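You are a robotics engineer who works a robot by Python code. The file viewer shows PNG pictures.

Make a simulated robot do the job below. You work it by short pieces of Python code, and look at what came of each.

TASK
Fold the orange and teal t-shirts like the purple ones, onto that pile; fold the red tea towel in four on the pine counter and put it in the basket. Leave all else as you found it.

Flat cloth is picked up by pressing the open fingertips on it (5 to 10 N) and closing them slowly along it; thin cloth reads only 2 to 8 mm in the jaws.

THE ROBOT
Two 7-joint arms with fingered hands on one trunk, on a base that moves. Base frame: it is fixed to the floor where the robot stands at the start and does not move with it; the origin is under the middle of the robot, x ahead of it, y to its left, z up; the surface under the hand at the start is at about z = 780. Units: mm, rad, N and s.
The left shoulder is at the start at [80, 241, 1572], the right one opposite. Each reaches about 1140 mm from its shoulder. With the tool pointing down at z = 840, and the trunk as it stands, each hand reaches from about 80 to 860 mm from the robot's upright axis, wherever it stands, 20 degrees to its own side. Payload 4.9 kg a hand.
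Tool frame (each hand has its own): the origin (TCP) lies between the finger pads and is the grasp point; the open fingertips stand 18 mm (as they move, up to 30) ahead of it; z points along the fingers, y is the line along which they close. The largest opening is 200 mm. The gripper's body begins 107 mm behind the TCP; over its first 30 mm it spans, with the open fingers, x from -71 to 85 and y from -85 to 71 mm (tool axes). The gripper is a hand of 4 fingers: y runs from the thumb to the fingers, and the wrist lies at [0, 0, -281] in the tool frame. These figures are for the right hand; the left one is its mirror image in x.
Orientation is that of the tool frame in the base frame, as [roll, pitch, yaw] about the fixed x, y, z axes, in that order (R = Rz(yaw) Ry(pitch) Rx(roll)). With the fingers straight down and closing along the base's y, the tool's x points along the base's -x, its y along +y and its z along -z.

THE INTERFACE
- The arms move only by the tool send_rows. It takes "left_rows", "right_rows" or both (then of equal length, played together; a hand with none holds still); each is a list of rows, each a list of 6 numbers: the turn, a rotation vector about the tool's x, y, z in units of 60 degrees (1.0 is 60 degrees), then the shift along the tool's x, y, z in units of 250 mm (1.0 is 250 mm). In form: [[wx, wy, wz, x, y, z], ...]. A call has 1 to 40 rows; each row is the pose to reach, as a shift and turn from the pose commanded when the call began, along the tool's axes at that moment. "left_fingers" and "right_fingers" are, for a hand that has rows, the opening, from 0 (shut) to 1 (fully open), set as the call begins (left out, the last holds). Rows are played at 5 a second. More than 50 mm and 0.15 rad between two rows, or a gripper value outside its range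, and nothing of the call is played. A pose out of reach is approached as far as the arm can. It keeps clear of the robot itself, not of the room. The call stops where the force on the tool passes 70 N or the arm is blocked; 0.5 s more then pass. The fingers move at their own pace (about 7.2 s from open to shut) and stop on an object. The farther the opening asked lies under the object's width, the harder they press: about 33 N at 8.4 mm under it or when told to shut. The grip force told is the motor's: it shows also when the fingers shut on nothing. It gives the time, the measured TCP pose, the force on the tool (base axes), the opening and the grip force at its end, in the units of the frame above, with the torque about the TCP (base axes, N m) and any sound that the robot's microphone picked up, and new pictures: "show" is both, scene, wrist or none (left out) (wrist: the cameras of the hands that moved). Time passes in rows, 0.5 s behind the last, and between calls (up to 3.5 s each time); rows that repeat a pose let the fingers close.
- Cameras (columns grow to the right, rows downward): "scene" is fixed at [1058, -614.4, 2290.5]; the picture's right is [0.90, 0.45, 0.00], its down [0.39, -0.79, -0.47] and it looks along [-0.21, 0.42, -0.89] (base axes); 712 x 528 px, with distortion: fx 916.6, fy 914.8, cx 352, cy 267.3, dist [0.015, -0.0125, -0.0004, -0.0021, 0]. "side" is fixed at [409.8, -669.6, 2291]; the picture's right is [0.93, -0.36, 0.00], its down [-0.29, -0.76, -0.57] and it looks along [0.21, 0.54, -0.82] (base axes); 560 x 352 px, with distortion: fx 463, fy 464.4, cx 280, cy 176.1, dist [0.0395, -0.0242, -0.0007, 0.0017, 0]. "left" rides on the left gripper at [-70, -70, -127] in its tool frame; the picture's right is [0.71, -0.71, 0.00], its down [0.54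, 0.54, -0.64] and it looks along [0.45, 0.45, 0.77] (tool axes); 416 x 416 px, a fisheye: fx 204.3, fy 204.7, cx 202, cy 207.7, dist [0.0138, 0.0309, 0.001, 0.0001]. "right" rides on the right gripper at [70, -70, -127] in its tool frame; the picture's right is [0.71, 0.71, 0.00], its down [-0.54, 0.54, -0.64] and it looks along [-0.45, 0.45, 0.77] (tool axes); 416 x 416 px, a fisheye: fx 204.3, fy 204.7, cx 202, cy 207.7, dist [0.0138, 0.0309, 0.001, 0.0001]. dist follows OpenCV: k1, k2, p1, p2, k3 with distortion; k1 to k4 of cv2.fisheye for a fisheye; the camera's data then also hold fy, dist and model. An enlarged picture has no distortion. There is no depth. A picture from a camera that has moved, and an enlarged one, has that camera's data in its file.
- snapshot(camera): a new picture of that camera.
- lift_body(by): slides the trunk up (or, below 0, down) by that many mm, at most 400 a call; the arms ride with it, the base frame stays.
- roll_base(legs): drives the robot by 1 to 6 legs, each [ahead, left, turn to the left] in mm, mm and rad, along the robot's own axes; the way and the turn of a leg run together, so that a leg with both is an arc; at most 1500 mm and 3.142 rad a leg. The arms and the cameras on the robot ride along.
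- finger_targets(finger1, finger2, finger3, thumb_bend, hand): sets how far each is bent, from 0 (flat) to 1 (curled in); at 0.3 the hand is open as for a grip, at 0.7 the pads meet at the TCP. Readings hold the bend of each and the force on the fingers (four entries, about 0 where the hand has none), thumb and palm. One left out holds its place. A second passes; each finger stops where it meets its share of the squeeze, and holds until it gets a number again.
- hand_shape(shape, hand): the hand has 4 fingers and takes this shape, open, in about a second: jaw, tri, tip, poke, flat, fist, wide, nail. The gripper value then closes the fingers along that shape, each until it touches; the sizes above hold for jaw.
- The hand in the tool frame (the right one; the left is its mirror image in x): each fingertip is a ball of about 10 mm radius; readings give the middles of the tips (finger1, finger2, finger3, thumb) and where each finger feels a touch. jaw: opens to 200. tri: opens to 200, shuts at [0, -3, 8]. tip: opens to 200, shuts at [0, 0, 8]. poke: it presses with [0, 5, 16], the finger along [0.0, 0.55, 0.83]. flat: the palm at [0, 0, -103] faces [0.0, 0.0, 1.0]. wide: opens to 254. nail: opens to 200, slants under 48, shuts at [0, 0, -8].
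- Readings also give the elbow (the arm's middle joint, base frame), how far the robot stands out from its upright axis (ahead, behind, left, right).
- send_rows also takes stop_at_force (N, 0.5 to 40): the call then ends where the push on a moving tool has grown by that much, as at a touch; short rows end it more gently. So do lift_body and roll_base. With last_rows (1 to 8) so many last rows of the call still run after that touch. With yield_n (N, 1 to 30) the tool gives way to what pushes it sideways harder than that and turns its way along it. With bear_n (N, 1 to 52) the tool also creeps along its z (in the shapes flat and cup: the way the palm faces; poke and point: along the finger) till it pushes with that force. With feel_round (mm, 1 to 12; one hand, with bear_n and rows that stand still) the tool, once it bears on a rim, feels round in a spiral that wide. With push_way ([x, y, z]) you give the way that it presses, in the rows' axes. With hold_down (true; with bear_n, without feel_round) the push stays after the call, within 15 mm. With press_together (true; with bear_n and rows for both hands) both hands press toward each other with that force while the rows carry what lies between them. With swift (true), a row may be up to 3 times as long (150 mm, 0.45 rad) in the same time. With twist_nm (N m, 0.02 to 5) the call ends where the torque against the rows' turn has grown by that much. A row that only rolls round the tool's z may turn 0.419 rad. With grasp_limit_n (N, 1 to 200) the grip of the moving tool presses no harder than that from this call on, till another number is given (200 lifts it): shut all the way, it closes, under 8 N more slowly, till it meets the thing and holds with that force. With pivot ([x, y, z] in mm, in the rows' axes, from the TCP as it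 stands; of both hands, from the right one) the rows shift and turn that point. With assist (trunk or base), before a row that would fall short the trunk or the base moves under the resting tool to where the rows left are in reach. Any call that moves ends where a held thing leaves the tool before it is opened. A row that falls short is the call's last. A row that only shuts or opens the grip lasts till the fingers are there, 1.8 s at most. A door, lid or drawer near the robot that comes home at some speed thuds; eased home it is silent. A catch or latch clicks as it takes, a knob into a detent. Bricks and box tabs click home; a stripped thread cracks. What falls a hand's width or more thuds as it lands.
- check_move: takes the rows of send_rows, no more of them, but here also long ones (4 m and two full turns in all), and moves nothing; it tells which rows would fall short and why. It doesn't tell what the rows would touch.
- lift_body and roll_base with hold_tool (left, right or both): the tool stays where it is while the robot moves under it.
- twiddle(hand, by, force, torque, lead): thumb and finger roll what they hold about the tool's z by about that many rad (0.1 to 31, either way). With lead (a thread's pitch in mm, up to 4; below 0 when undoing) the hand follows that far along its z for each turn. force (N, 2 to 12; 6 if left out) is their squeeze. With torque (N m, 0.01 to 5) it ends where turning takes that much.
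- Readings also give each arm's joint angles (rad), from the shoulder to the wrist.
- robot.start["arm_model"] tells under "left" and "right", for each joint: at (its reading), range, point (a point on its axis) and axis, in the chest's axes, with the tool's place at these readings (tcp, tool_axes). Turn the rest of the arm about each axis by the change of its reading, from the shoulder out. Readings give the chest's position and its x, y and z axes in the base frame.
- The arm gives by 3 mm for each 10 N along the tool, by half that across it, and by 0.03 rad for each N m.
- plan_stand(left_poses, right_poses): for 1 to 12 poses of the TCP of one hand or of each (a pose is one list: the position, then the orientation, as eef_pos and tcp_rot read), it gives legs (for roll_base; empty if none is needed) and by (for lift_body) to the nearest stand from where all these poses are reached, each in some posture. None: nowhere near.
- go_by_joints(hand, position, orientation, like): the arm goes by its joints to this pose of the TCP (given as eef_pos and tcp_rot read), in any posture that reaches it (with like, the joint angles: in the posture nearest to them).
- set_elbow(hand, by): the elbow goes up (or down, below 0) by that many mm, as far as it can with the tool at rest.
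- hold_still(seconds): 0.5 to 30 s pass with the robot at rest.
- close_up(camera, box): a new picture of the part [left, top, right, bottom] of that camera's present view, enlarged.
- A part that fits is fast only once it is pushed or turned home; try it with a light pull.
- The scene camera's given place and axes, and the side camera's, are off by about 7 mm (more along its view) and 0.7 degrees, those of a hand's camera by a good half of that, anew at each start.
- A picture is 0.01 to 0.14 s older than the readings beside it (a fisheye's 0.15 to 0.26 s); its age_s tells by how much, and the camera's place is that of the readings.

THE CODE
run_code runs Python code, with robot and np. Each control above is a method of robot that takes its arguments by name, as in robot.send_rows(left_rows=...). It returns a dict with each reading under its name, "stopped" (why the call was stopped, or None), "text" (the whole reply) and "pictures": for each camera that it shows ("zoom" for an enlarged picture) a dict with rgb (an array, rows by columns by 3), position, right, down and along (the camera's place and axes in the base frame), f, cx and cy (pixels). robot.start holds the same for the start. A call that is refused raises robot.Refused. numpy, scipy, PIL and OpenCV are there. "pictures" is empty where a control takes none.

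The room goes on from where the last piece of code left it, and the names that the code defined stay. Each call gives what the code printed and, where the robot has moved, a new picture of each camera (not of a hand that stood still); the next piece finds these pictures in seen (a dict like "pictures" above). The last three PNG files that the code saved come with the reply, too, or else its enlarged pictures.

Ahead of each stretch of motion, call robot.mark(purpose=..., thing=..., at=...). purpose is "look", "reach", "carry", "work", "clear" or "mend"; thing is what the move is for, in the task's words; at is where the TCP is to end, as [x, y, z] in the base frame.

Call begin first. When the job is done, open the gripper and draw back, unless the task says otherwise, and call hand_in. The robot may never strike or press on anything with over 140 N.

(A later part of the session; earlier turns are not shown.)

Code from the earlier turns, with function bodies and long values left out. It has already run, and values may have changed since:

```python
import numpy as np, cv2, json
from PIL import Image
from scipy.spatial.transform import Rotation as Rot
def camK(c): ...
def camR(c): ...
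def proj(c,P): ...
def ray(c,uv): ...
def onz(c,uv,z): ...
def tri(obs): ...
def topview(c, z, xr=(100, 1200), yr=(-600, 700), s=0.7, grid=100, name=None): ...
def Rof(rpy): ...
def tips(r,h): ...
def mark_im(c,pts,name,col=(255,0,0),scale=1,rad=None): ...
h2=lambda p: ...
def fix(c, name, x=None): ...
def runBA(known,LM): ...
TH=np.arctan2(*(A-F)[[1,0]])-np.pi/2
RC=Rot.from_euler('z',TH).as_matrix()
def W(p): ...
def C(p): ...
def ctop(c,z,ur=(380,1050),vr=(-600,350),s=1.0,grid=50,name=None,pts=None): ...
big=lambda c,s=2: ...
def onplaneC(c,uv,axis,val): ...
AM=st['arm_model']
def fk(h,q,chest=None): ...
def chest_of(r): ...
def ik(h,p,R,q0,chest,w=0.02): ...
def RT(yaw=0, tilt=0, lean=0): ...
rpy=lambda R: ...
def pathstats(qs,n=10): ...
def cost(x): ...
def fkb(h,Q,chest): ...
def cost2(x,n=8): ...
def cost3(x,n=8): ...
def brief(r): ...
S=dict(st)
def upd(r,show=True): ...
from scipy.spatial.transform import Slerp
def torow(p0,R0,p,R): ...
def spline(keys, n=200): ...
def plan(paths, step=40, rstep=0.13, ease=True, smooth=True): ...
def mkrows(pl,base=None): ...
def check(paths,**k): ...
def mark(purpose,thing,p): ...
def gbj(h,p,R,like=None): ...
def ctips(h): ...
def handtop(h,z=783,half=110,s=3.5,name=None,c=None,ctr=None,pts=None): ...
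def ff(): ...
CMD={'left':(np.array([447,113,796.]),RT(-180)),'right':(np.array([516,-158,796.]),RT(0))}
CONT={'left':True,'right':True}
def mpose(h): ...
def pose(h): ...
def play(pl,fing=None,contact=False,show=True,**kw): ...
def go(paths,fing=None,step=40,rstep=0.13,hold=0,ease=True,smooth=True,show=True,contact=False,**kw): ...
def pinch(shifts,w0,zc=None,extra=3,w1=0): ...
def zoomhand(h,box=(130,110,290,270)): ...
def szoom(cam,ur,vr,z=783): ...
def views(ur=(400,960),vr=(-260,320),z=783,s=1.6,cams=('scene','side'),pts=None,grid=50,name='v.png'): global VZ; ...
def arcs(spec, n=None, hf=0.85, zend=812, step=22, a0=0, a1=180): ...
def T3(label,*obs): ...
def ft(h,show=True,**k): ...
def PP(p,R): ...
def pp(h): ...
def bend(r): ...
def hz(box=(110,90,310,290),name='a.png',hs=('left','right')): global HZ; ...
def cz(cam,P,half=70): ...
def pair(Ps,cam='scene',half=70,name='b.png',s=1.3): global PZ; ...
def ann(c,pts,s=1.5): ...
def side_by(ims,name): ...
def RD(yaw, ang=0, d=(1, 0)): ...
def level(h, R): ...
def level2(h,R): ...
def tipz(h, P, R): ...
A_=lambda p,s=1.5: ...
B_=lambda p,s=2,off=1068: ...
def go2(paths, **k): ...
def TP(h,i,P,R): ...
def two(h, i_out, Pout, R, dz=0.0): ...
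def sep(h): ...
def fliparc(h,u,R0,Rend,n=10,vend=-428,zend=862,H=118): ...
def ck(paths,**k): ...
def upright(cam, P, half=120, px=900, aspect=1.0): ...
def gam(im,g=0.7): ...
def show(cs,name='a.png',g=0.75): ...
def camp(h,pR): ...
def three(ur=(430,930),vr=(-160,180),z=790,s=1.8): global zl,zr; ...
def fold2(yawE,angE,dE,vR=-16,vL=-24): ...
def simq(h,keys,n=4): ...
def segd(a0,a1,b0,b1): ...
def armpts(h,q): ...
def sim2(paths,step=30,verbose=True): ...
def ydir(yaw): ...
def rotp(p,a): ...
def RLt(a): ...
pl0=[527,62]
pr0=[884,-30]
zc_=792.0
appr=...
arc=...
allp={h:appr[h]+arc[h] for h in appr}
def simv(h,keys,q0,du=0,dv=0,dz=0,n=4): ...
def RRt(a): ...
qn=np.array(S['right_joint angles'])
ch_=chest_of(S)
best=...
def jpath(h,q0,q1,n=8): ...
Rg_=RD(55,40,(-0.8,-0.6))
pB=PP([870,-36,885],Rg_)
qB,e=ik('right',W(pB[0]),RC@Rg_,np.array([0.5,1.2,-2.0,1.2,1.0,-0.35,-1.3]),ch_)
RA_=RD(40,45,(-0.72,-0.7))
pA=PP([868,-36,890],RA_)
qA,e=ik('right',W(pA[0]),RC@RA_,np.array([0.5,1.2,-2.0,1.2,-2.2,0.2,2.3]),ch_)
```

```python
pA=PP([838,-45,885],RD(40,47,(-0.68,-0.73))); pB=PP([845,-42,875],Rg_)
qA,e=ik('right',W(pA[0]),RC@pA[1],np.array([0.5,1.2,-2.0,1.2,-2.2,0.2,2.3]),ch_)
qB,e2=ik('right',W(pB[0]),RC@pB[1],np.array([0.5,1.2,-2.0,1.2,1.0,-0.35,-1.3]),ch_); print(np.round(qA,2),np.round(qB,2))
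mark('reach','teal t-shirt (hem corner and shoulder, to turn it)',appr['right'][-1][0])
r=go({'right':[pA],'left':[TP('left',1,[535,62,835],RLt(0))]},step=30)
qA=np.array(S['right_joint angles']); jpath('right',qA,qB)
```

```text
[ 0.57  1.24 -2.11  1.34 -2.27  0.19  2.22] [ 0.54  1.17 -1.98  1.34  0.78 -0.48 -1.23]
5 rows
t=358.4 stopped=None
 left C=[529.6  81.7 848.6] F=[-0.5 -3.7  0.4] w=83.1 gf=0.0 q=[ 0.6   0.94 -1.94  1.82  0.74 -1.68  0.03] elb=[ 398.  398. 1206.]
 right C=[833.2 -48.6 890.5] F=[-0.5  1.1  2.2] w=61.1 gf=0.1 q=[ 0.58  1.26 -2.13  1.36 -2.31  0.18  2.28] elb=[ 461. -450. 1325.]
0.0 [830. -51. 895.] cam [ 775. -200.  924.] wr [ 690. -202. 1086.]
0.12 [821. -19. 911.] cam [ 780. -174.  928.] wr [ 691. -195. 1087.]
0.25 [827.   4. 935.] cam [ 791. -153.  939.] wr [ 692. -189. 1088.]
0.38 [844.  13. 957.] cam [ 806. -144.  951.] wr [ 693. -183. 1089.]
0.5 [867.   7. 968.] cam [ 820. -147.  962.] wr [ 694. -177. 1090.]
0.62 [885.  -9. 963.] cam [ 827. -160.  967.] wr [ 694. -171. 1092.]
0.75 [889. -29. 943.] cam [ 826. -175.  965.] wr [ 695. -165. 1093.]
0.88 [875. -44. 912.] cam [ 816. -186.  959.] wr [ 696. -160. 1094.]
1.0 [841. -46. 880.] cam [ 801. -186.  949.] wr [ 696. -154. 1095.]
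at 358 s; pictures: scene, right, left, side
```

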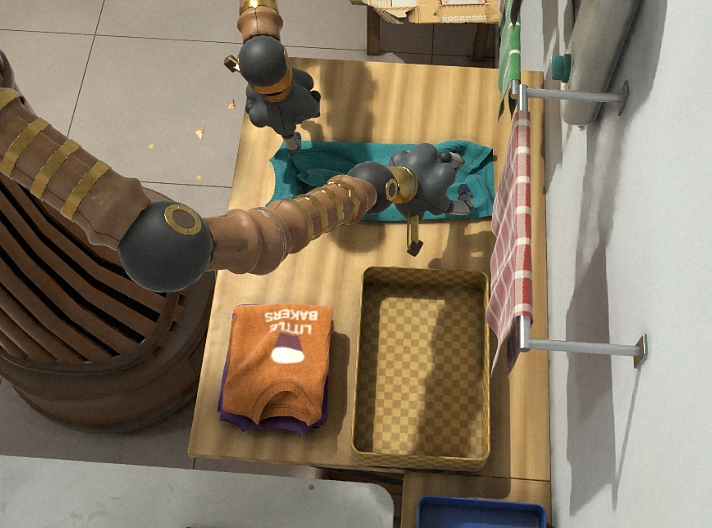

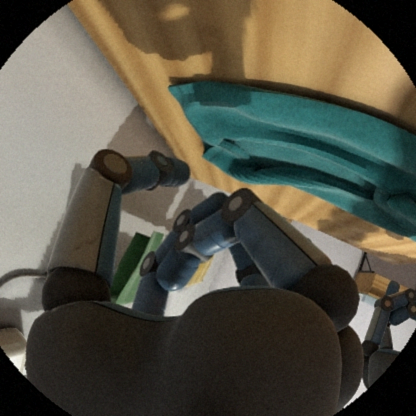

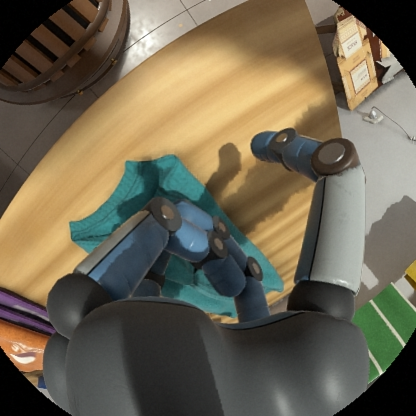

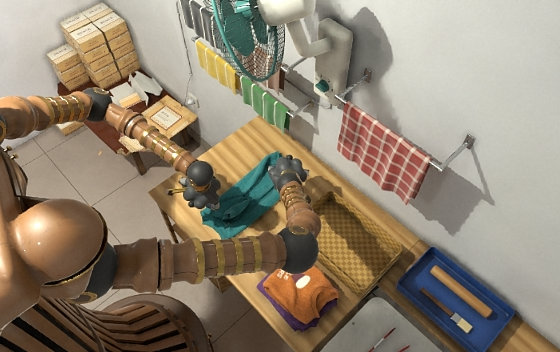

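```python
gbj('right',pB[0],pB[1],like=qB)
appr={'left':[TP('left',1,[529,62,815],RLt(0)),TP('left',1,pl0+[zc_],RLt(0))],'right':[TP('right',1,[878,-31,826],RRt(0)),TP('right',1,pr0+[zc_],RRt(0))]}
arc['right']=[TP('right',1,list(rotp(pr0,a))+[zc_],RRt(a)) for a in range(-10,-91,-10)]
allp={h:appr[h]+arc[h] for h in appr}
print(ck(allp,step=30)); sim2(allp,step=40)
f=np.array(S['right_fingertips'][3]); print([np.round(p+R@f).tolist() for p,R in allp['right'][1:]])
```

```text
t=364.6 stopped=None
 left C=[529.4  81.8 848.6] F=[-0.3 -1.  -0.5] w=83.1 gf=0.0 q=[ 0.6   0.94 -1.94  1.82  0.74 -1.69  0.03] elb=[ 398.  398. 1205.]
 right C=[840.3 -44.8 881. ] F=[-0.8  0.6  1.1] w=61.1 gf=0.0 q=[ 0.56  1.16 -1.97  1.37  0.75 -0.5  -1.22] elb=[ 452. -435. 1289.]
23 rows: every row is in reach
0 [[239, 240], [239, 240]] {'left': ([1.8, 0.7, -1.7, 0.0], np.float64(0.0), [398, 396, 1206]), 'right': ([1.3, 0.8, -0.6, -1.2], np.float64(0.0), [468, -415, 1298])}
2 [[226, 233], [226, 233]] {'left': ([1.8, 0.7, -1.7, 0.0], np.float64(0.0), [397, 396, 1205]), 'right': ([1.2, 0.8, -0.7, -1.2], np.float64(0.0), [493, -366, 1316])}
4 [[210, 239], [210, 238]] {'left': ([1.8, 0.7, -1.7, 0.0], np.float64(0.0), [395, 395, 1202]), 'right': ([1.1, 0.9, -0.9, -1.3], np.float64(0.0), [507, -293, 1320])}
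6 [[179, 261], [179, 256]] {'left': ([1.7, 0.7, -1.6, 0.0], np.float64(0.0), [389, 389, 1192]), 'right': ([0.7, 0.9, -0.9, -1.5], np.float64(0.0), [489, -198, 1283])}
8 [[226, 264], [226, 260]] {'left': ([1.8, 0.7, -1.5, -0.1], np.float64(0.0), [395, 418, 1217]), 'right': ([0.9, 0.9, -1.0, -1.2], np.float64(0.0), [495, -250, 1288])}
10 [[259, 265], [259, 262]] {'left': ([1.9, 0.6, -1.4, -0.3], np.float64(0.0), [405, 447, 1254]), 'right': ([1.1, 0.9, -1.2, -0.9], np.float64(0.0), [493, -307, 1289])}
12 [[265, 265], [264, 264]] {'left': ([1.9, 0.6, -1.3, -0.5], np.float64(0.0), [415, 469, 1293]), 'right': ([1.3, 0.9, -1.3, -0.6], np.float64(0.0), [480, -354, 1282])}
14 [[265, 265], [265, 265]] {'left': ([1.9, 0.5, -1.1, -0.7], np.float64(0.0), [425, 481, 1330]), 'right': ([1.4, 0.9, -1.5, -0.4], np.float64(0.0), [461, -387, 1265])}
16 [[266, 266], [266, 266]] {'left': ([1.9, 0.5, -1.0, -0.9], np.float64(0.0), [435, 483, 1362]), 'right': ([1.6, 0.9, -1.5, -0.1], np.float64(0.0), [439, -407, 1243])}
18 [[268, 268], [268, 268]] {'left': ([1.8, 0.5, -0.9, -1.0], np.float64(0.0), [446, 478, 1385]), 'right': ([1.7, 0.9, -1.6, 0.1], np.float64(0.0), [419, -414, 1219])}
19 [[268, 268], [268, 268]] {'left': ([1.8, 0.5, -0.8, -1.0], np.float64(0.0), [451, 473, 1394]), 'right': ([1.7, 0.9, -1.6, 0.2], np.float64(0.0), [410, -414, 1208])}
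[[919.0, -46.0, 818.0], [888.0, -89.0, 818.0], [851.0, -126.0, 817.0], [808.0, -156.0, 816.0], [759.0, -179.0, 815.0], [708.0, -192.0, 814.0], [655.0, -197.0, 813.0], [602.0, -192.0, 812.0], [551.0, -179.0, 810.0], [503.0, -156.0, 809.0]]
at 365 s; pictures: scene, right, side
```

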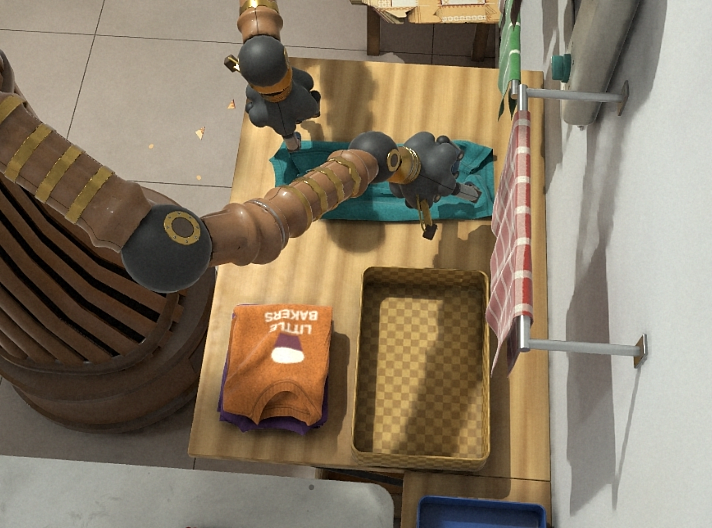

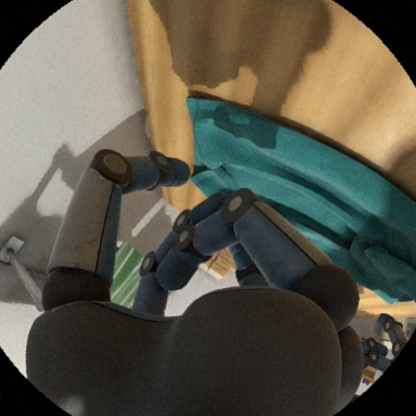

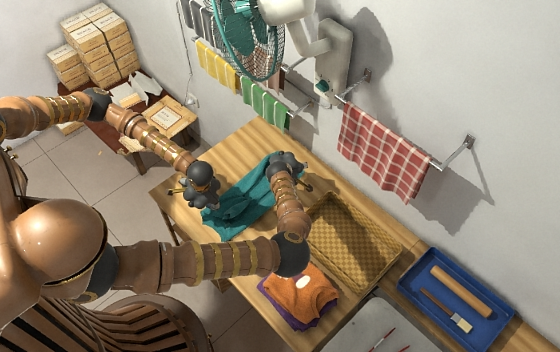

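```python
r=go2(appr,step=26,hold=1,contact=True)
print(ctips('left')[1],ctips('right')[1])
```

```text
8 rows
t=367.3 stopped=None
 left C=[521.4  81.  806.2] F=[-1.   0.3  0.6] w=83.1 gf=0.0 q=[ 0.6   0.9  -1.99  1.75  0.68 -1.62  0.03] elb=[ 387.  390. 1189.]
 right C=[896.2 -33.9 809. ] F=[0.2 0.4 3.5] w=61.1 gf=0.0 q=[-0.04  1.15 -2.02  0.69  0.94 -0.87 -1.5 ] elb=[ 488. -198. 1283.]
[527.0758937   61.87789692 794.18576189] [886.1249667  -29.38144693 793.9105631 ]
at 367 s; pictures: scene, right, left, side
```

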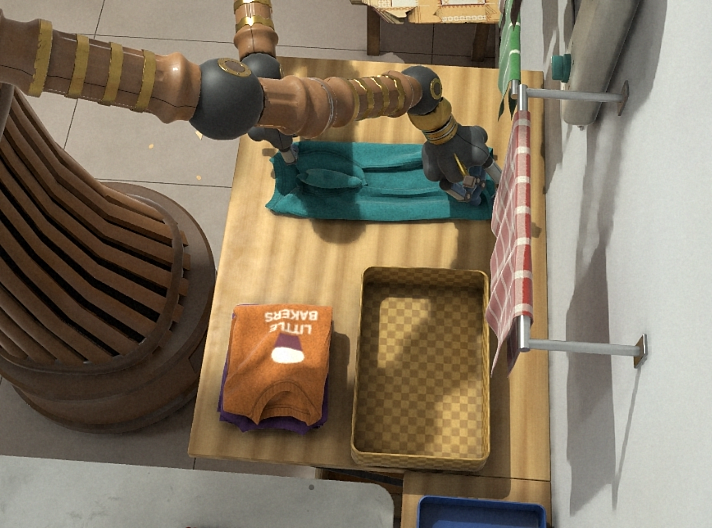

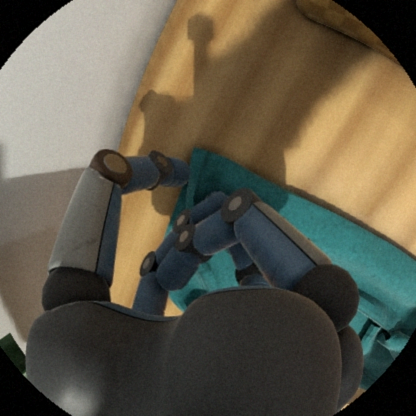

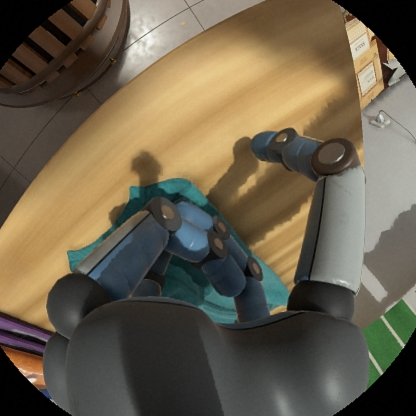

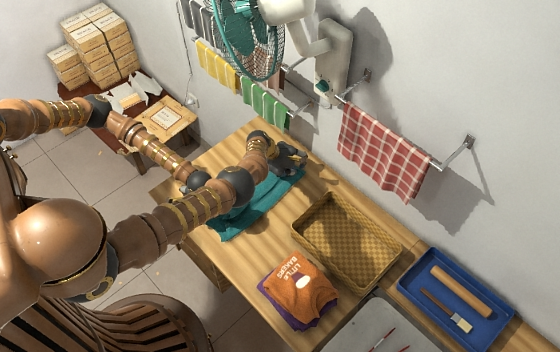

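```python
arc2={h:[(p+np.array([0,16*np.sin(np.pi*(i+1)/9),-1.8]),R) for i,(p,R) in enumerate(v)] for h,v in arc.items()}
first={h:[(CMD[h][0]+[0,0,-1.8],CMD[h][1])]+v[:4] for h,v in arc2.items()}
mark('work','teal t-shirt (turn it toward the pile)',arc2['right'][-1][0])
r=go2(first,step=24,contact=True)
print(ctips('left')[1],ctips('right')[1])
views(ur=(400,960),vr=(-260,300),z=790,s=1.6)
```

```text
8 rows
t=369.4 stopped=None
 left C=[535.6 190.5 806.5] F=[-0.4 -2.1  3.9] w=83.1 gf=0.0 q=[ 0.73  1.17 -2.31  1.92  0.57 -1.34 -0.45] elb=[ 404.  476. 1282.]
 right C=[ 747.7 -140.2  807.1] F=[2.7 0.5 5.7] w=61.1 gf=0.0 q=[ 0.28  1.18 -2.06  1.23  0.88 -1.28 -0.71] elb=[ 489. -326. 1291.]
[530.02535141 173.78352843 793.40583403] [ 744.57402315 -128.86418913  793.52583305]
at 370 s; pictures: scene, right, left, side, v.png
```

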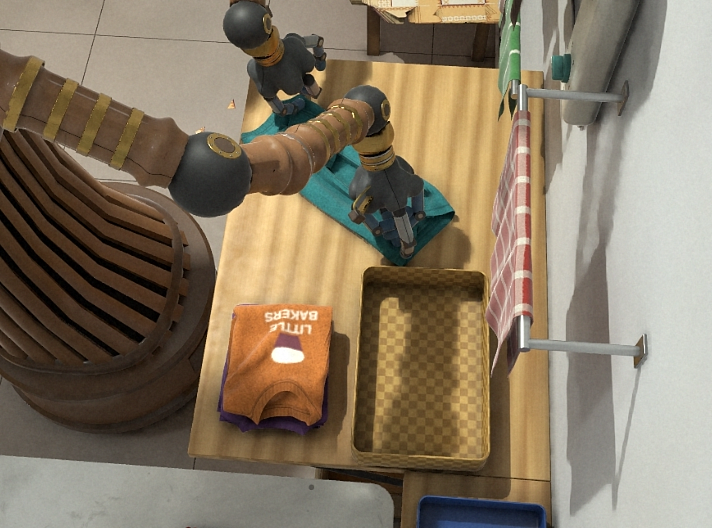

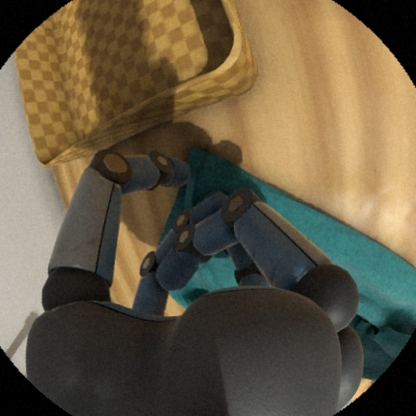

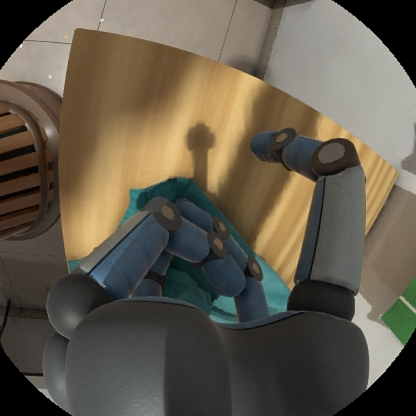

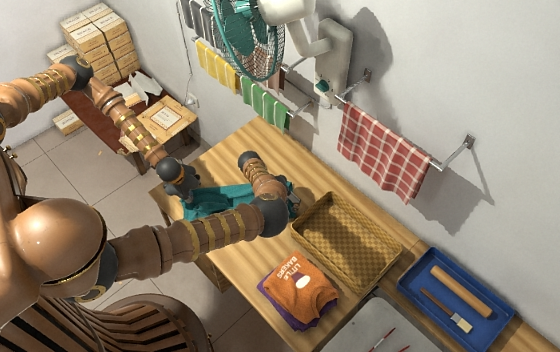

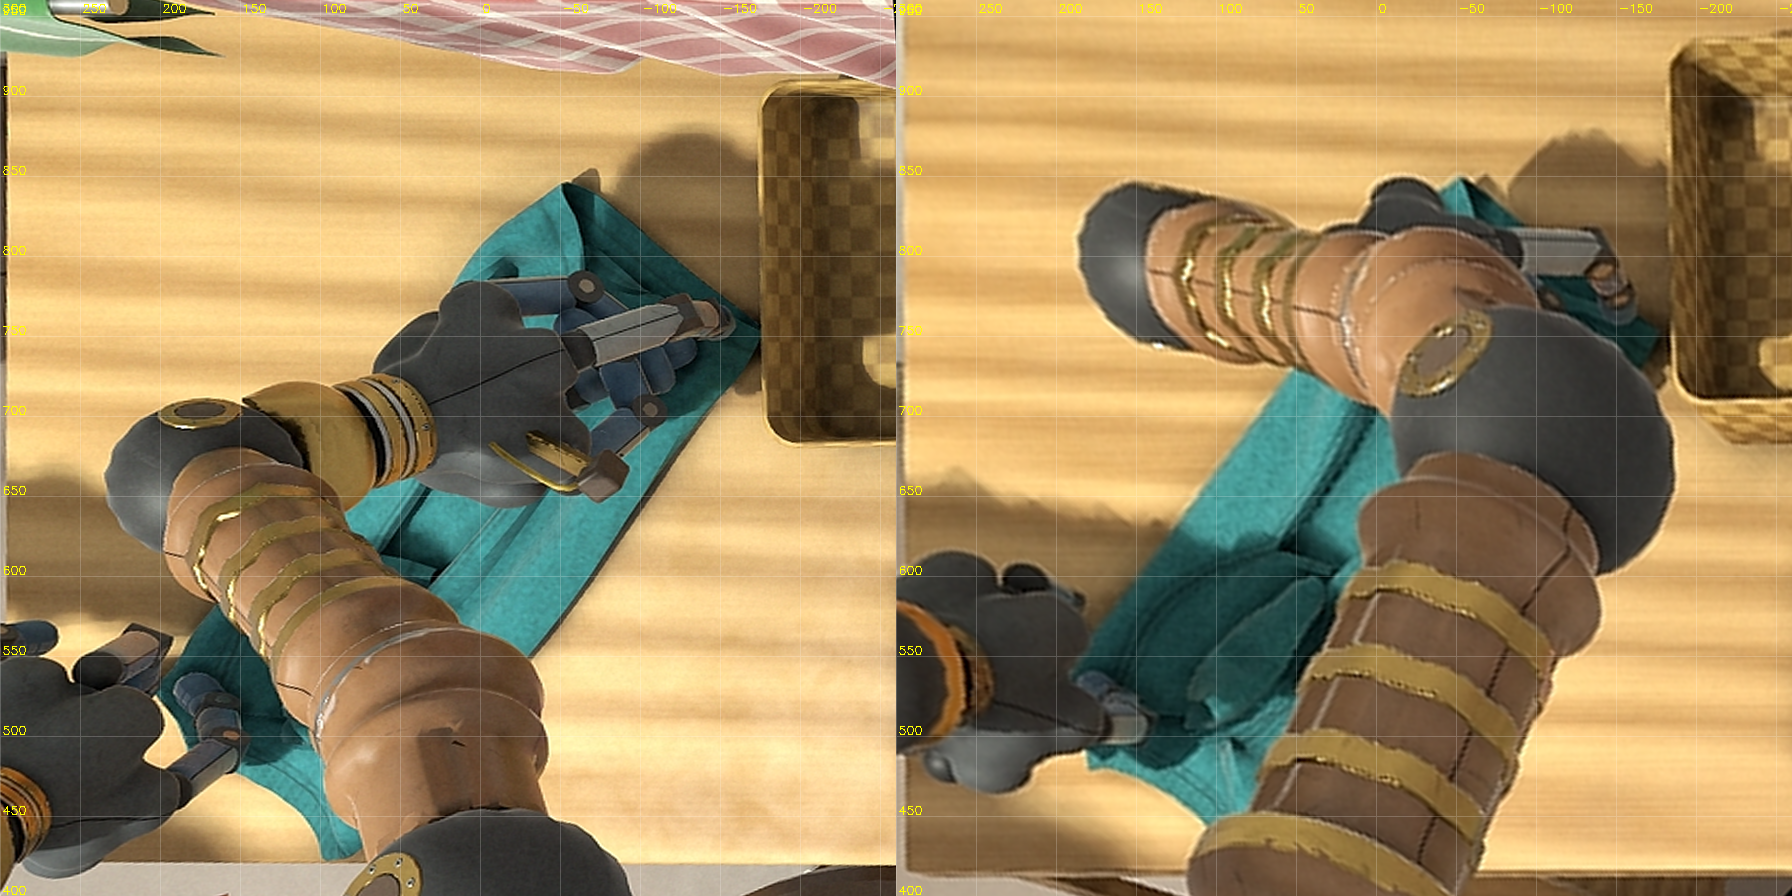

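```python
rest={h:v[4:] for h,v in arc2.items()}
r=go2(rest,step=24,contact=True)
up={h:[(CMD[h][0]+[0,0,40],CMD[h][1])] for h in arc2}
r=go2(up,step=25)
views(ur=(400,760),vr=(-260,320),z=790,s=1.7)
```

```text
11 rows
t=375.7 stopped=None
 left C=[630.7 244.5 808.1] F=[-0.3 -2.3  3.6] w=83.4 gf=0.0 q=[ 0.84  1.28 -2.35  1.82  0.48 -0.95 -1.35] elb=[ 386.  524. 1327.]
 right C=[ 512.8 -132.8  805.9] F=[ 2. -1.  4.] w=61.1 gf=0.0 q=[ 0.57  0.98 -2.02  1.7   0.87 -1.61  0.22] elb=[ 414. -415. 1217.]
2 rows
t=376.7 stopped=None
 left C=[629.8 244.2 847.4] F=[ 0.4 -1.7  0.2] w=83.4 gf=0.0 q=[ 0.86  1.35 -2.32  1.9   0.52 -0.99 -1.34] elb=[ 389.  535. 1354.]
 right C=[ 512.7 -133.3  844.7] F=[ 0.8 -0.8  0.7] w=61.1 gf=0.1 q=[ 0.59  1.02 -2.    1.78  0.91 -1.67  0.24] elb=[ 421. -426. 1234.]
at 377 s; pictures: scene, right, left, side, v.png
```

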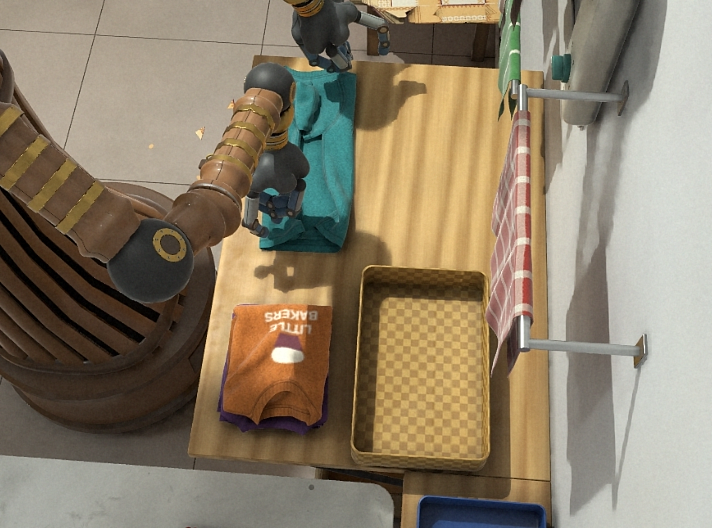

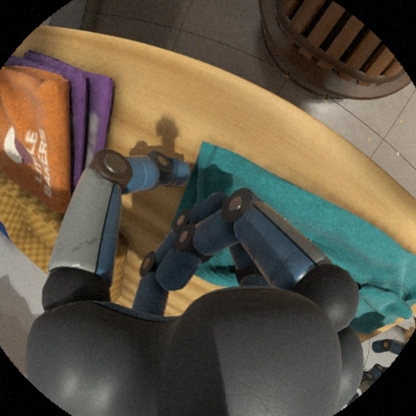

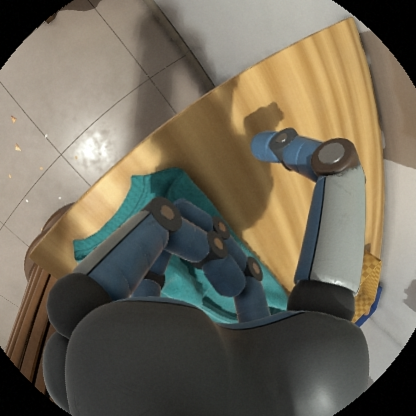

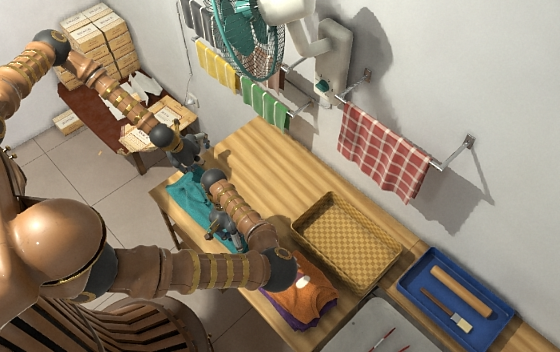

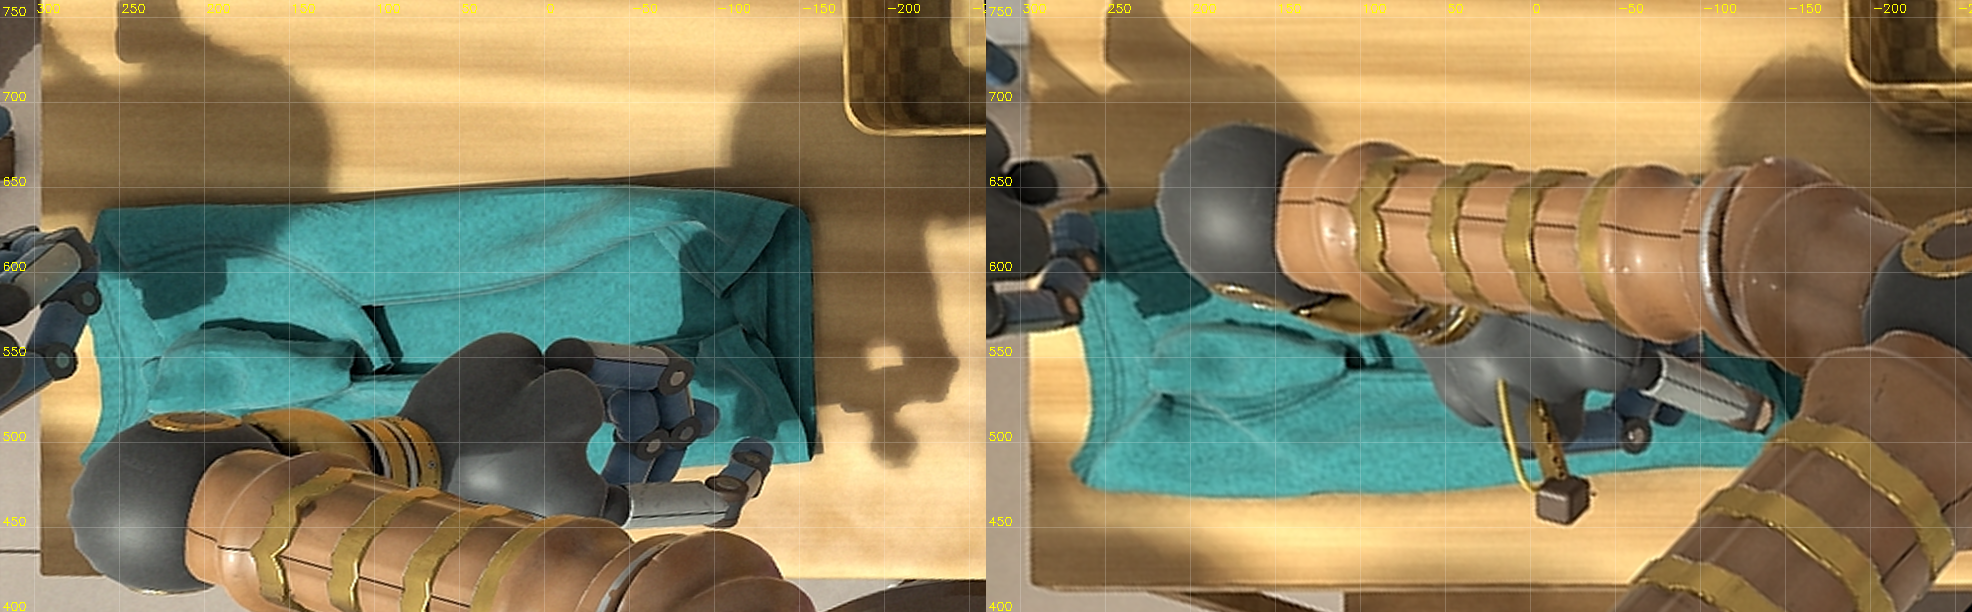

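```python
print([k for k in S]); print(S['text'][:3000])
```

```text
['stopped', 'text', 't', 'left_eef_pos', 'left_tcp_rot', 'left_wrist_force', 'left_wrist_torque', 'left_gripper_width', 'left_gripper_force', 'left_shape', 'left_bend', 'left_finger forces', 'left_fingertips', 'left_joint angles', 'left_elbow', 'right_eef_pos', 'right_tcp_rot', 'right_wrist_force', 'right_wrist_torque', 'right_gripper_width', 'right_gripper_force', 'right_shape', 'right_bend', 'right_finger forces', 'right_fingertips', 'right_joint angles', 'right_elbow', 'trunk travel left (down, up)', 'robot x, y, heading', 'stands out', 'chest position', 'chest axes', 'pictures', 'arm_model', 'left_mean force', 'right_mean force', "left joints allow a turn about the tool's z of", "right joints allow a turn about the tool's z of", 'stopped in row 4 (left hand)', 'stopped in row 5 (left hand)', 'stopped in row 4 (right hand)', 'stopped in row 3 (right hand)', 'stopped in row 3 (left hand)', 'left_touch']
t: 376.7
left_eef_pos: [488.9, 466.1, 847.4]
left_tcp_rot: [-2.723, -0.026, -0.972]
left_wrist_force: [1.0, -1.4, 0.2]
left_wrist_torque: [0.32, 0.06, -0.1]
left_gripper_width: 83.4
left_gripper_force: 0.0
left_shape: fingers
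left_bend: [1.0, 0.65, 0.89, 0.41]
left_finger forces: [0.1, 0.1, 0.0, 0.1, 0.0, 0.0]
left_fingertips: [[26.3, 0.1, -61.4], [0.2, 21.9, 8.1], [-15.7, 0.3, -32.7], [-0.2, -64.5, 5.8]]
left_joint angles: [0.857, 1.347, -2.323, 1.902, 0.518, -0.988, -1.344]
left_elbow: [155.0, 643.0, 1354.0]
right_eef_pos: [524.8, 72.5, 844.7]
right_tcp_rot: [-2.817, 0.092, 3.14]
right_wrist_force: [1.0, -0.4, 0.7]
right_wrist_torque: [0.11, 0.17, -0.07]
right_gripper_width: 61.1
right_gripper_force: 0.1
right_shape: fingers
right_bend: [1.0, 0.66, 0.88, 0.63]
right_finger forces: [0.1, 0.0, 0.0, 0.0, 0.0, 0.0]
right_fingertips: [[-26.9, 0.7, -61.5], [-0.5, 18.9, 8.5], [16.2, 0.3, -31.2], [-0.1, -26.0, 5.4]]
right_joint angles: [0.586, 1.025, -1.998, 1.782, 0.911, -1.667, 0.243]
right_elbow: [552.0, -233.0, 1234.0]
left joints allow a turn about the tool's z of: [1.92, -5.76]
right joints allow a turn about the tool's z of: [3.142, -3.491]
trunk travel left (down, up): [-499.0, 341.0]
robot x, y, heading: [10.7, -11.6, 0.398]
stands out: [700.0, 300.0, 640.0, 490.0]
chest position: [16.7, -5.3, 1480.8]
chest axes: [[0.9222, 0.3868, -0.0042], [-0.3868, 0.9222, -0.0007], [0.0036, 0.0023, 1.0]]
at 377 s; pictures: none, as the robot has not moved
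```

```python
ft('right',show=False,finger2=bend(26),thumb_bend=bend(44))
ft('left',show=False,finger2=bend(40),thumb_bend=bend(30))
print(S['right_fingertips'],S['left_fingertips'])
RRh=RT(0,25,0); RLh=RT(-180,-3,0)
mark('reach','teal t-shirt (hem corners)',[503,-105,800])
paths={'right':[PP([503,-108,850],RRh)],'left':[PP([575,245,885],RT(-168,-3,0))]}
print(ck(paths,step=40)); sim2(paths,step=40)
```

```text
[[-26.9, 0.7, -61.5], [-0.4, 26.9, 7.9], [16.2, 0.3, -31.2], [0.1, -40.0, 4.8]] [[26.3, 0.1, -61.4], [0.1, 41.4, 8.7], [-15.7, 0.3, -32.7], [0.0, -27.4, 6.1]]
14 rows: every row is in reach
0 [[266, 266], [266, 266]] {'right': ([1.8, 0.9, -1.6, 0.2], np.float64(0.0), [422, -428, 1235]), 'left': ([1.9, 0.6, -1.0, -1.3], np.float64(0.0), [387, 533, 1349])}
2 [[265, 265], [265, 265]] {'right': ([1.8, 0.8, -1.6, 0.2], np.float64(0.0), [420, -437, 1239]), 'left': ([1.9, 0.6, -1.1, -1.2], np.float64(0.0), [381, 534, 1338])}
4 [[275, 275], [275, 275]] {'right': ([1.9, 0.7, -1.6, 0.2], np.float64(0.0), [417, -449, 1243]), 'left': ([1.9, 0.7, -1.2, -1.1], np.float64(0.0), [373, 535, 1325])}
6 [[298, 298], [298, 298]] {'right': ([2.0, 0.7, -1.5, 0.2], np.float64(0.0), [413, -460, 1248]), 'left': ([1.9, 0.8, -1.3, -0.9], np.float64(0.0), [363, 537, 1310])}
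8 [[331, 331], [331, 331]] {'right': ([2.0, 0.6, -1.5, 0.2], np.float64(0.0), [409, -472, 1253]), 'left': ([1.9, 0.9, -1.3, -0.8], np.float64(0.0), [351, 539, 1295])}
10 [[368, 368], [367, 364]] {'right': ([2.1, 0.4, -1.4, 0.2], np.float64(0.0), [405, -482, 1257]), 'left': ([1.8, 1.0, -1.4, -0.6], np.float64(0.0), [338, 541, 1282])}
12 [[401, 401], [397, 374]] {'right': ([2.1, 0.4, -1.4, 0.2], np.float64(0.0), [401, -491, 1261]), 'left': ([1.8, 1.0, -1.4, -0.5], np.float64(0.0), [325, 544, 1270])}
13 [[415, 414], [409, 378]] {'right': ([2.1, 0.3, -1.3, 0.2], np.float64(0.0), [399, -494, 1262]), 'left': ([1.8, 1.1, -1.4, -0.4], np.float64(0.0), [319, 545, 1266])}
at 379 s; pictures: scene, right, left, side
```

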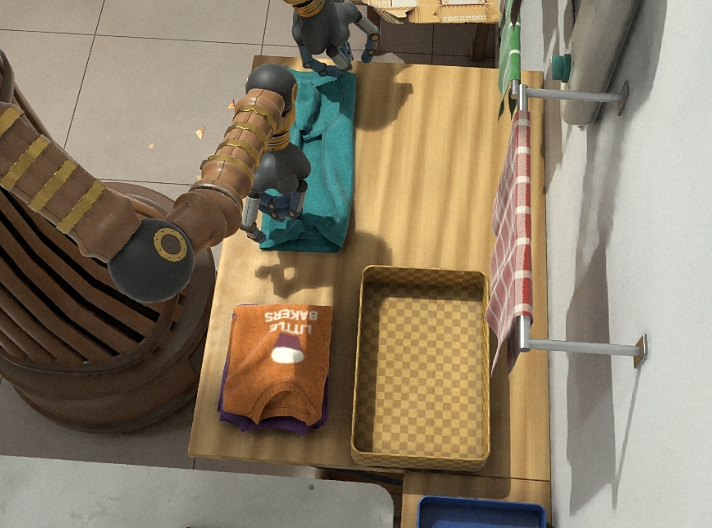

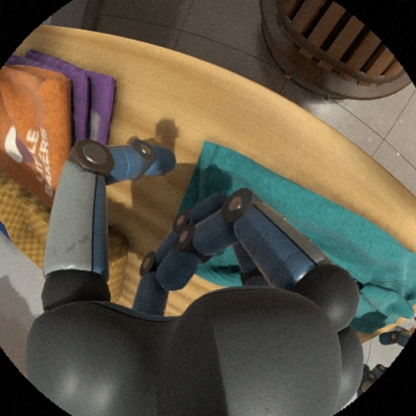

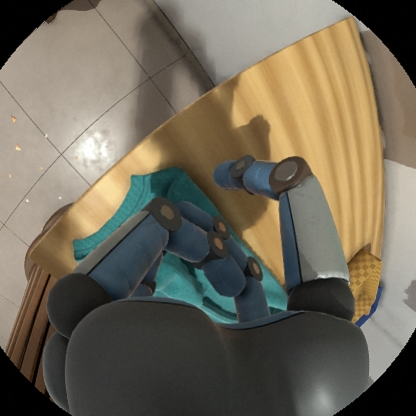

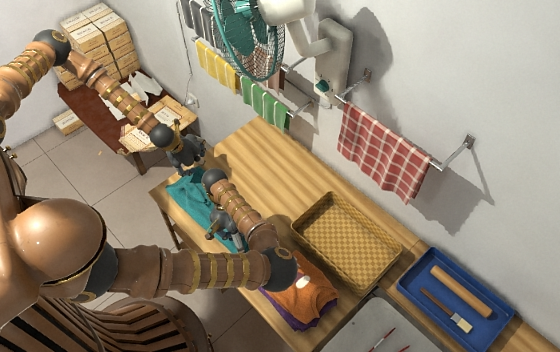

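```python
paths={'right':[PP([503,-108,850],RRh)],'left':[PP([545,232,880],RT(-168,-3,0))]}
r=go(paths,step=40)
r=upd(robot.roll_base(legs=[[85,-202,-0.21]],hold_tool='right'))
CONT['left']=CONT['right']=False
xy=S['robot x, y, heading']; print(C([xy[0],xy[1],0]),np.degrees(xy[2]-TH),pp('left'),pp('right'))
views(ur=(420,720),vr=(-260,100),z=790,s=2.6)
```

```text
14 rows
t=382.6 stopped=None
 left C=[545.5 232.3 889. ] F=[-0.3 -1.2  0.9] w=62.6 gf=0.0 q=[ 1.08  1.06 -1.94  1.92  1.   -1.47 -0.39] elb=[ 299.  549. 1249.]
 right C=[ 499.2 -108.3  857.3] F=[ 0.2 -1.2  3. ] w=67.3 gf=0.0 q=[ 0.75  1.12 -2.32  2.13  0.31 -1.36  0.24] elb=[ 396. -496. 1261.]
t=392.6 stopped=None
 left C=[647.1 -95.3 888.8] F=[-1.5 -1.8  1.5] w=62.6 gf=0.0 q=[ 1.08  1.06 -1.94  1.92  1.   -1.47 -0.39] elb=[ 473.  265. 1249.]
 right C=[ 497.1 -109.6  857.4] F=[0.4 0.3 1.5] w=67.3 gf=0.1 q=[ 0.04  0.85 -1.93  1.84  0.35 -1.59  0.22] elb=[ 424. -516. 1175.]
[  69.37046422 -221.87189703    0.        ] -11.72257357310992 [646.72389073 -95.22445878 880.80989706] [ 500.48385566 -109.67906595  850.15529944]
at 393 s; pictures: scene, right, left, side, v.png
```

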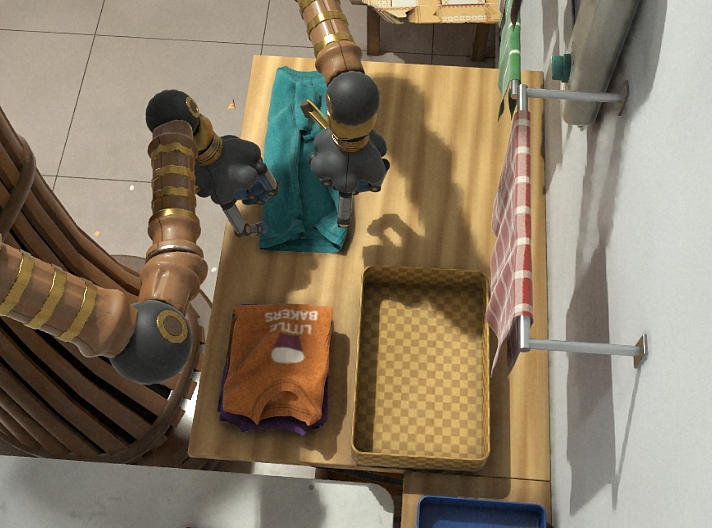

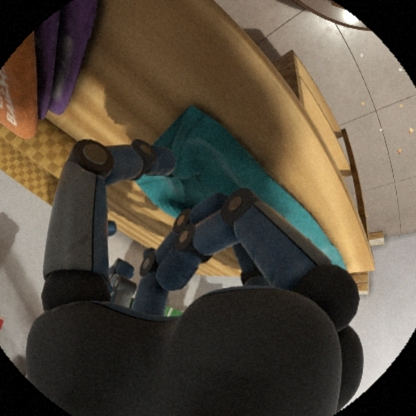

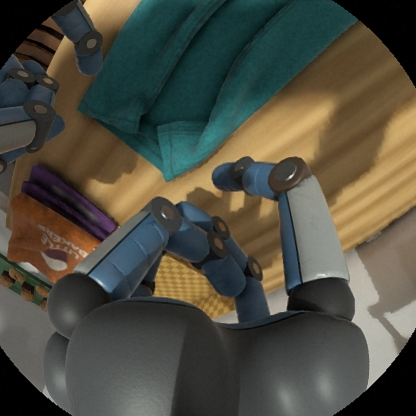

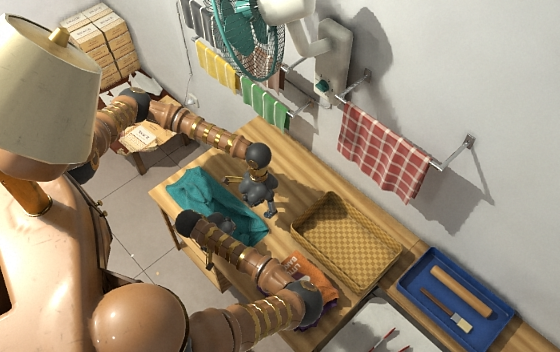

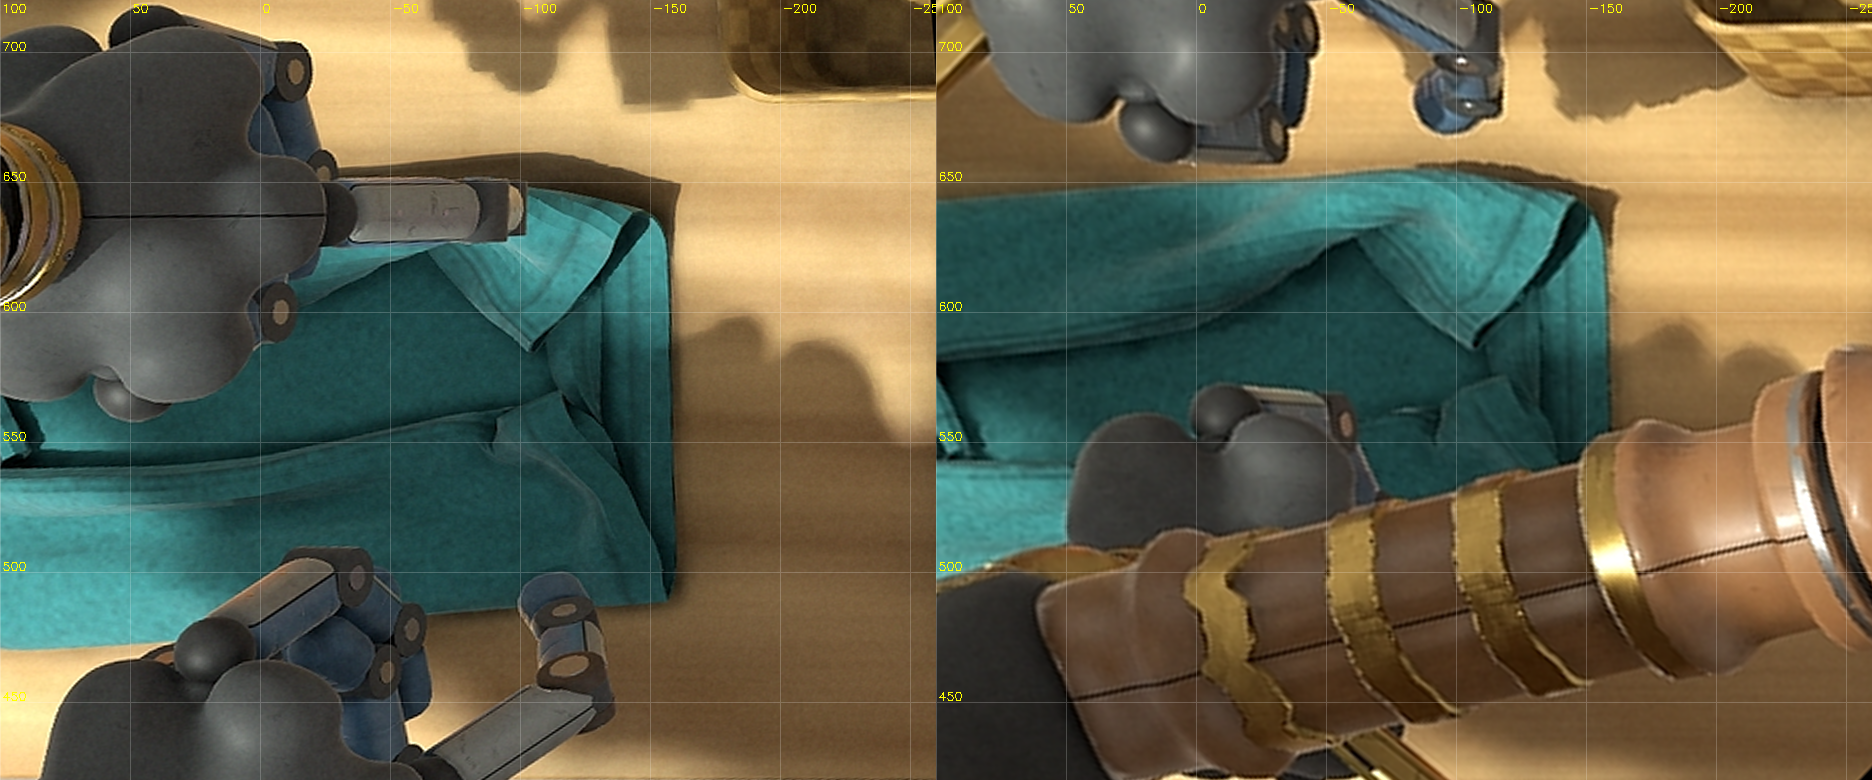

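```python
zl=fix(robot.close_up(camera='left',box=[60,20,260,220])['pictures']['zoom'],'left')
zr=fix(robot.close_up(camera='right',box=[120,80,280,240])['pictures']['zoom'],'right')
gl=two('left',1,[628,-141,790.5],RLh,dz=2.0); gr=two('right',3,[504,-145,791],RRh,dz=0.5)
def tipsat(h,g): f=np.array(S[h+'_fingertips']); return [g[0]+g[1]@f[i] for i in(1,3)]
pts=tipsat('left',gl)+tipsat('right',gr); print(np.round(pts))
Image.fromarray(np.hstack([gam(ctop(c,786,ur=(460,680),vr=(-200,-20),s=4,grid=20,pts=pts),0.55) for c in(zl,zr)])).save('a.png')
```

```text
[[ 628. -141.  790.]
 [ 628.  -73.  792.]
 [ 504.  -78.  791.]
 [ 504. -145.  791.]]
at 393 s; pictures: a.png
```

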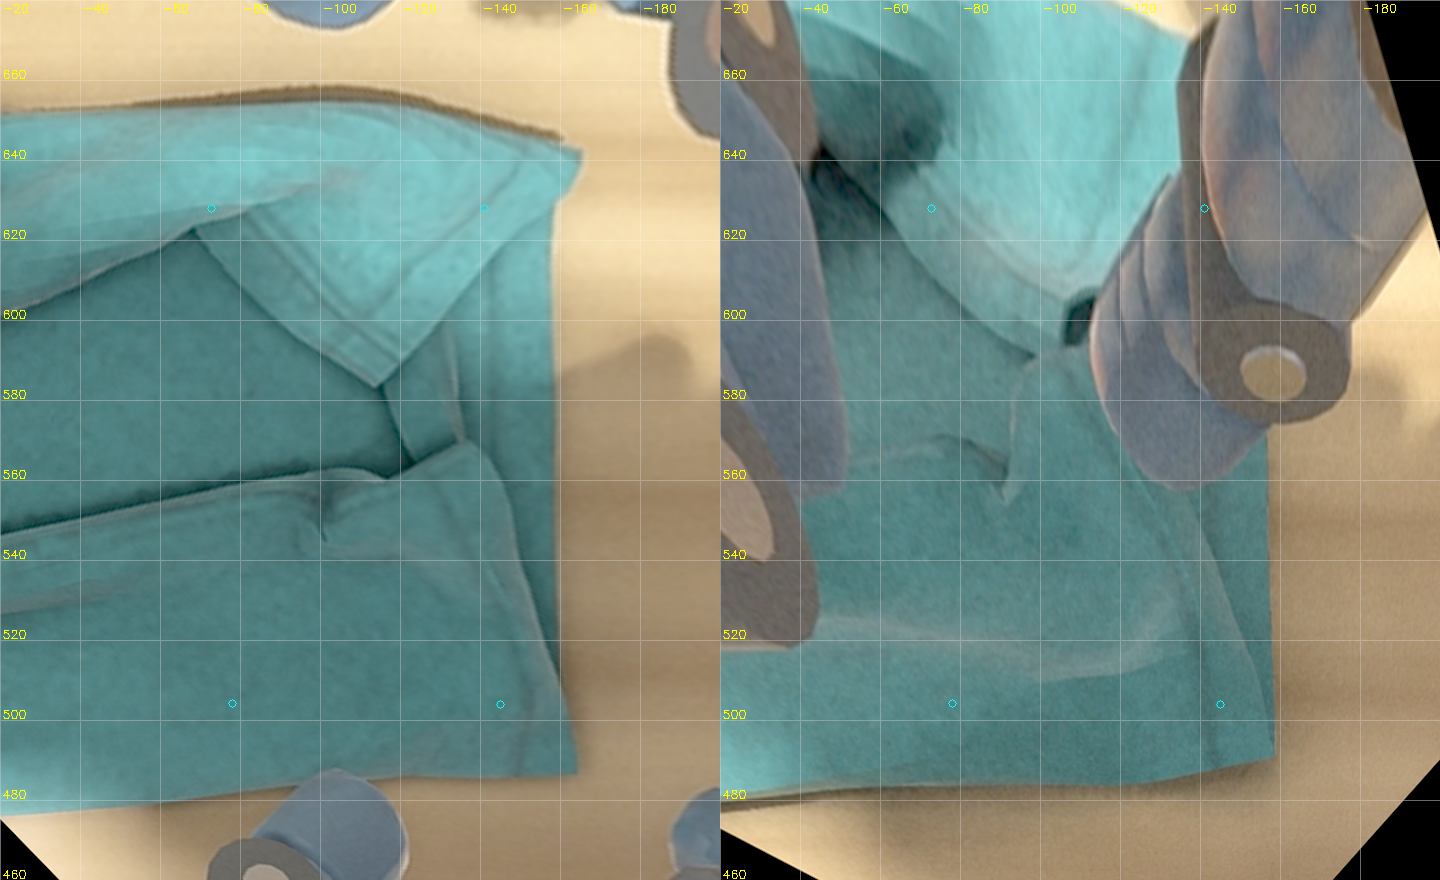

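```python
gl=two('left',1,[630,-142,790.5],RT(-182,-3,0),dz=1.5); gr=two('right',3,[503,-146,791],RRh,dz=0.5)
paths={'left':[(gl[0]+[0,0,30],gl[1]),gl],'right':[(gr[0]+[0,0,24],gr[1]),gr]}
mark('reach','teal t-shirt (hem corners)',gr[0])
r=go2(paths,step=24,hold=1,contact=True)
print(ctips('left')[[1,3]],ctips('right')[[1,3]])
hz(box=(110,90,310,290))
```

```text
5 rows
t=394.1 stopped=None
 left C=[631.8 -99.8 800.2] F=[-1.4  0.3  7.9] w=60.8 gf=0.2 q=[ 1.1   0.96 -2.04  1.78  0.91 -1.32 -0.48] elb=[ 449.  251. 1210.]
 right C=[ 500.  -106.9  799.3] F=[ 1.9  0.7 10.4] w=66.7 gf=0.1 q=[ 0.07  0.8  -2.    1.74  0.28 -1.41  0.2 ] elb=[ 407. -524. 1158.]
[[ 629.78296769 -141.48732093  793.74432597]
 [ 633.40133928  -76.30055036  794.80372647]] [[ 504.87985798  -79.50275747  793.61545645]
 [ 502.94381332 -146.61770576  792.94058891]]
at 394 s; pictures: scene, right, left, side, a.png
```

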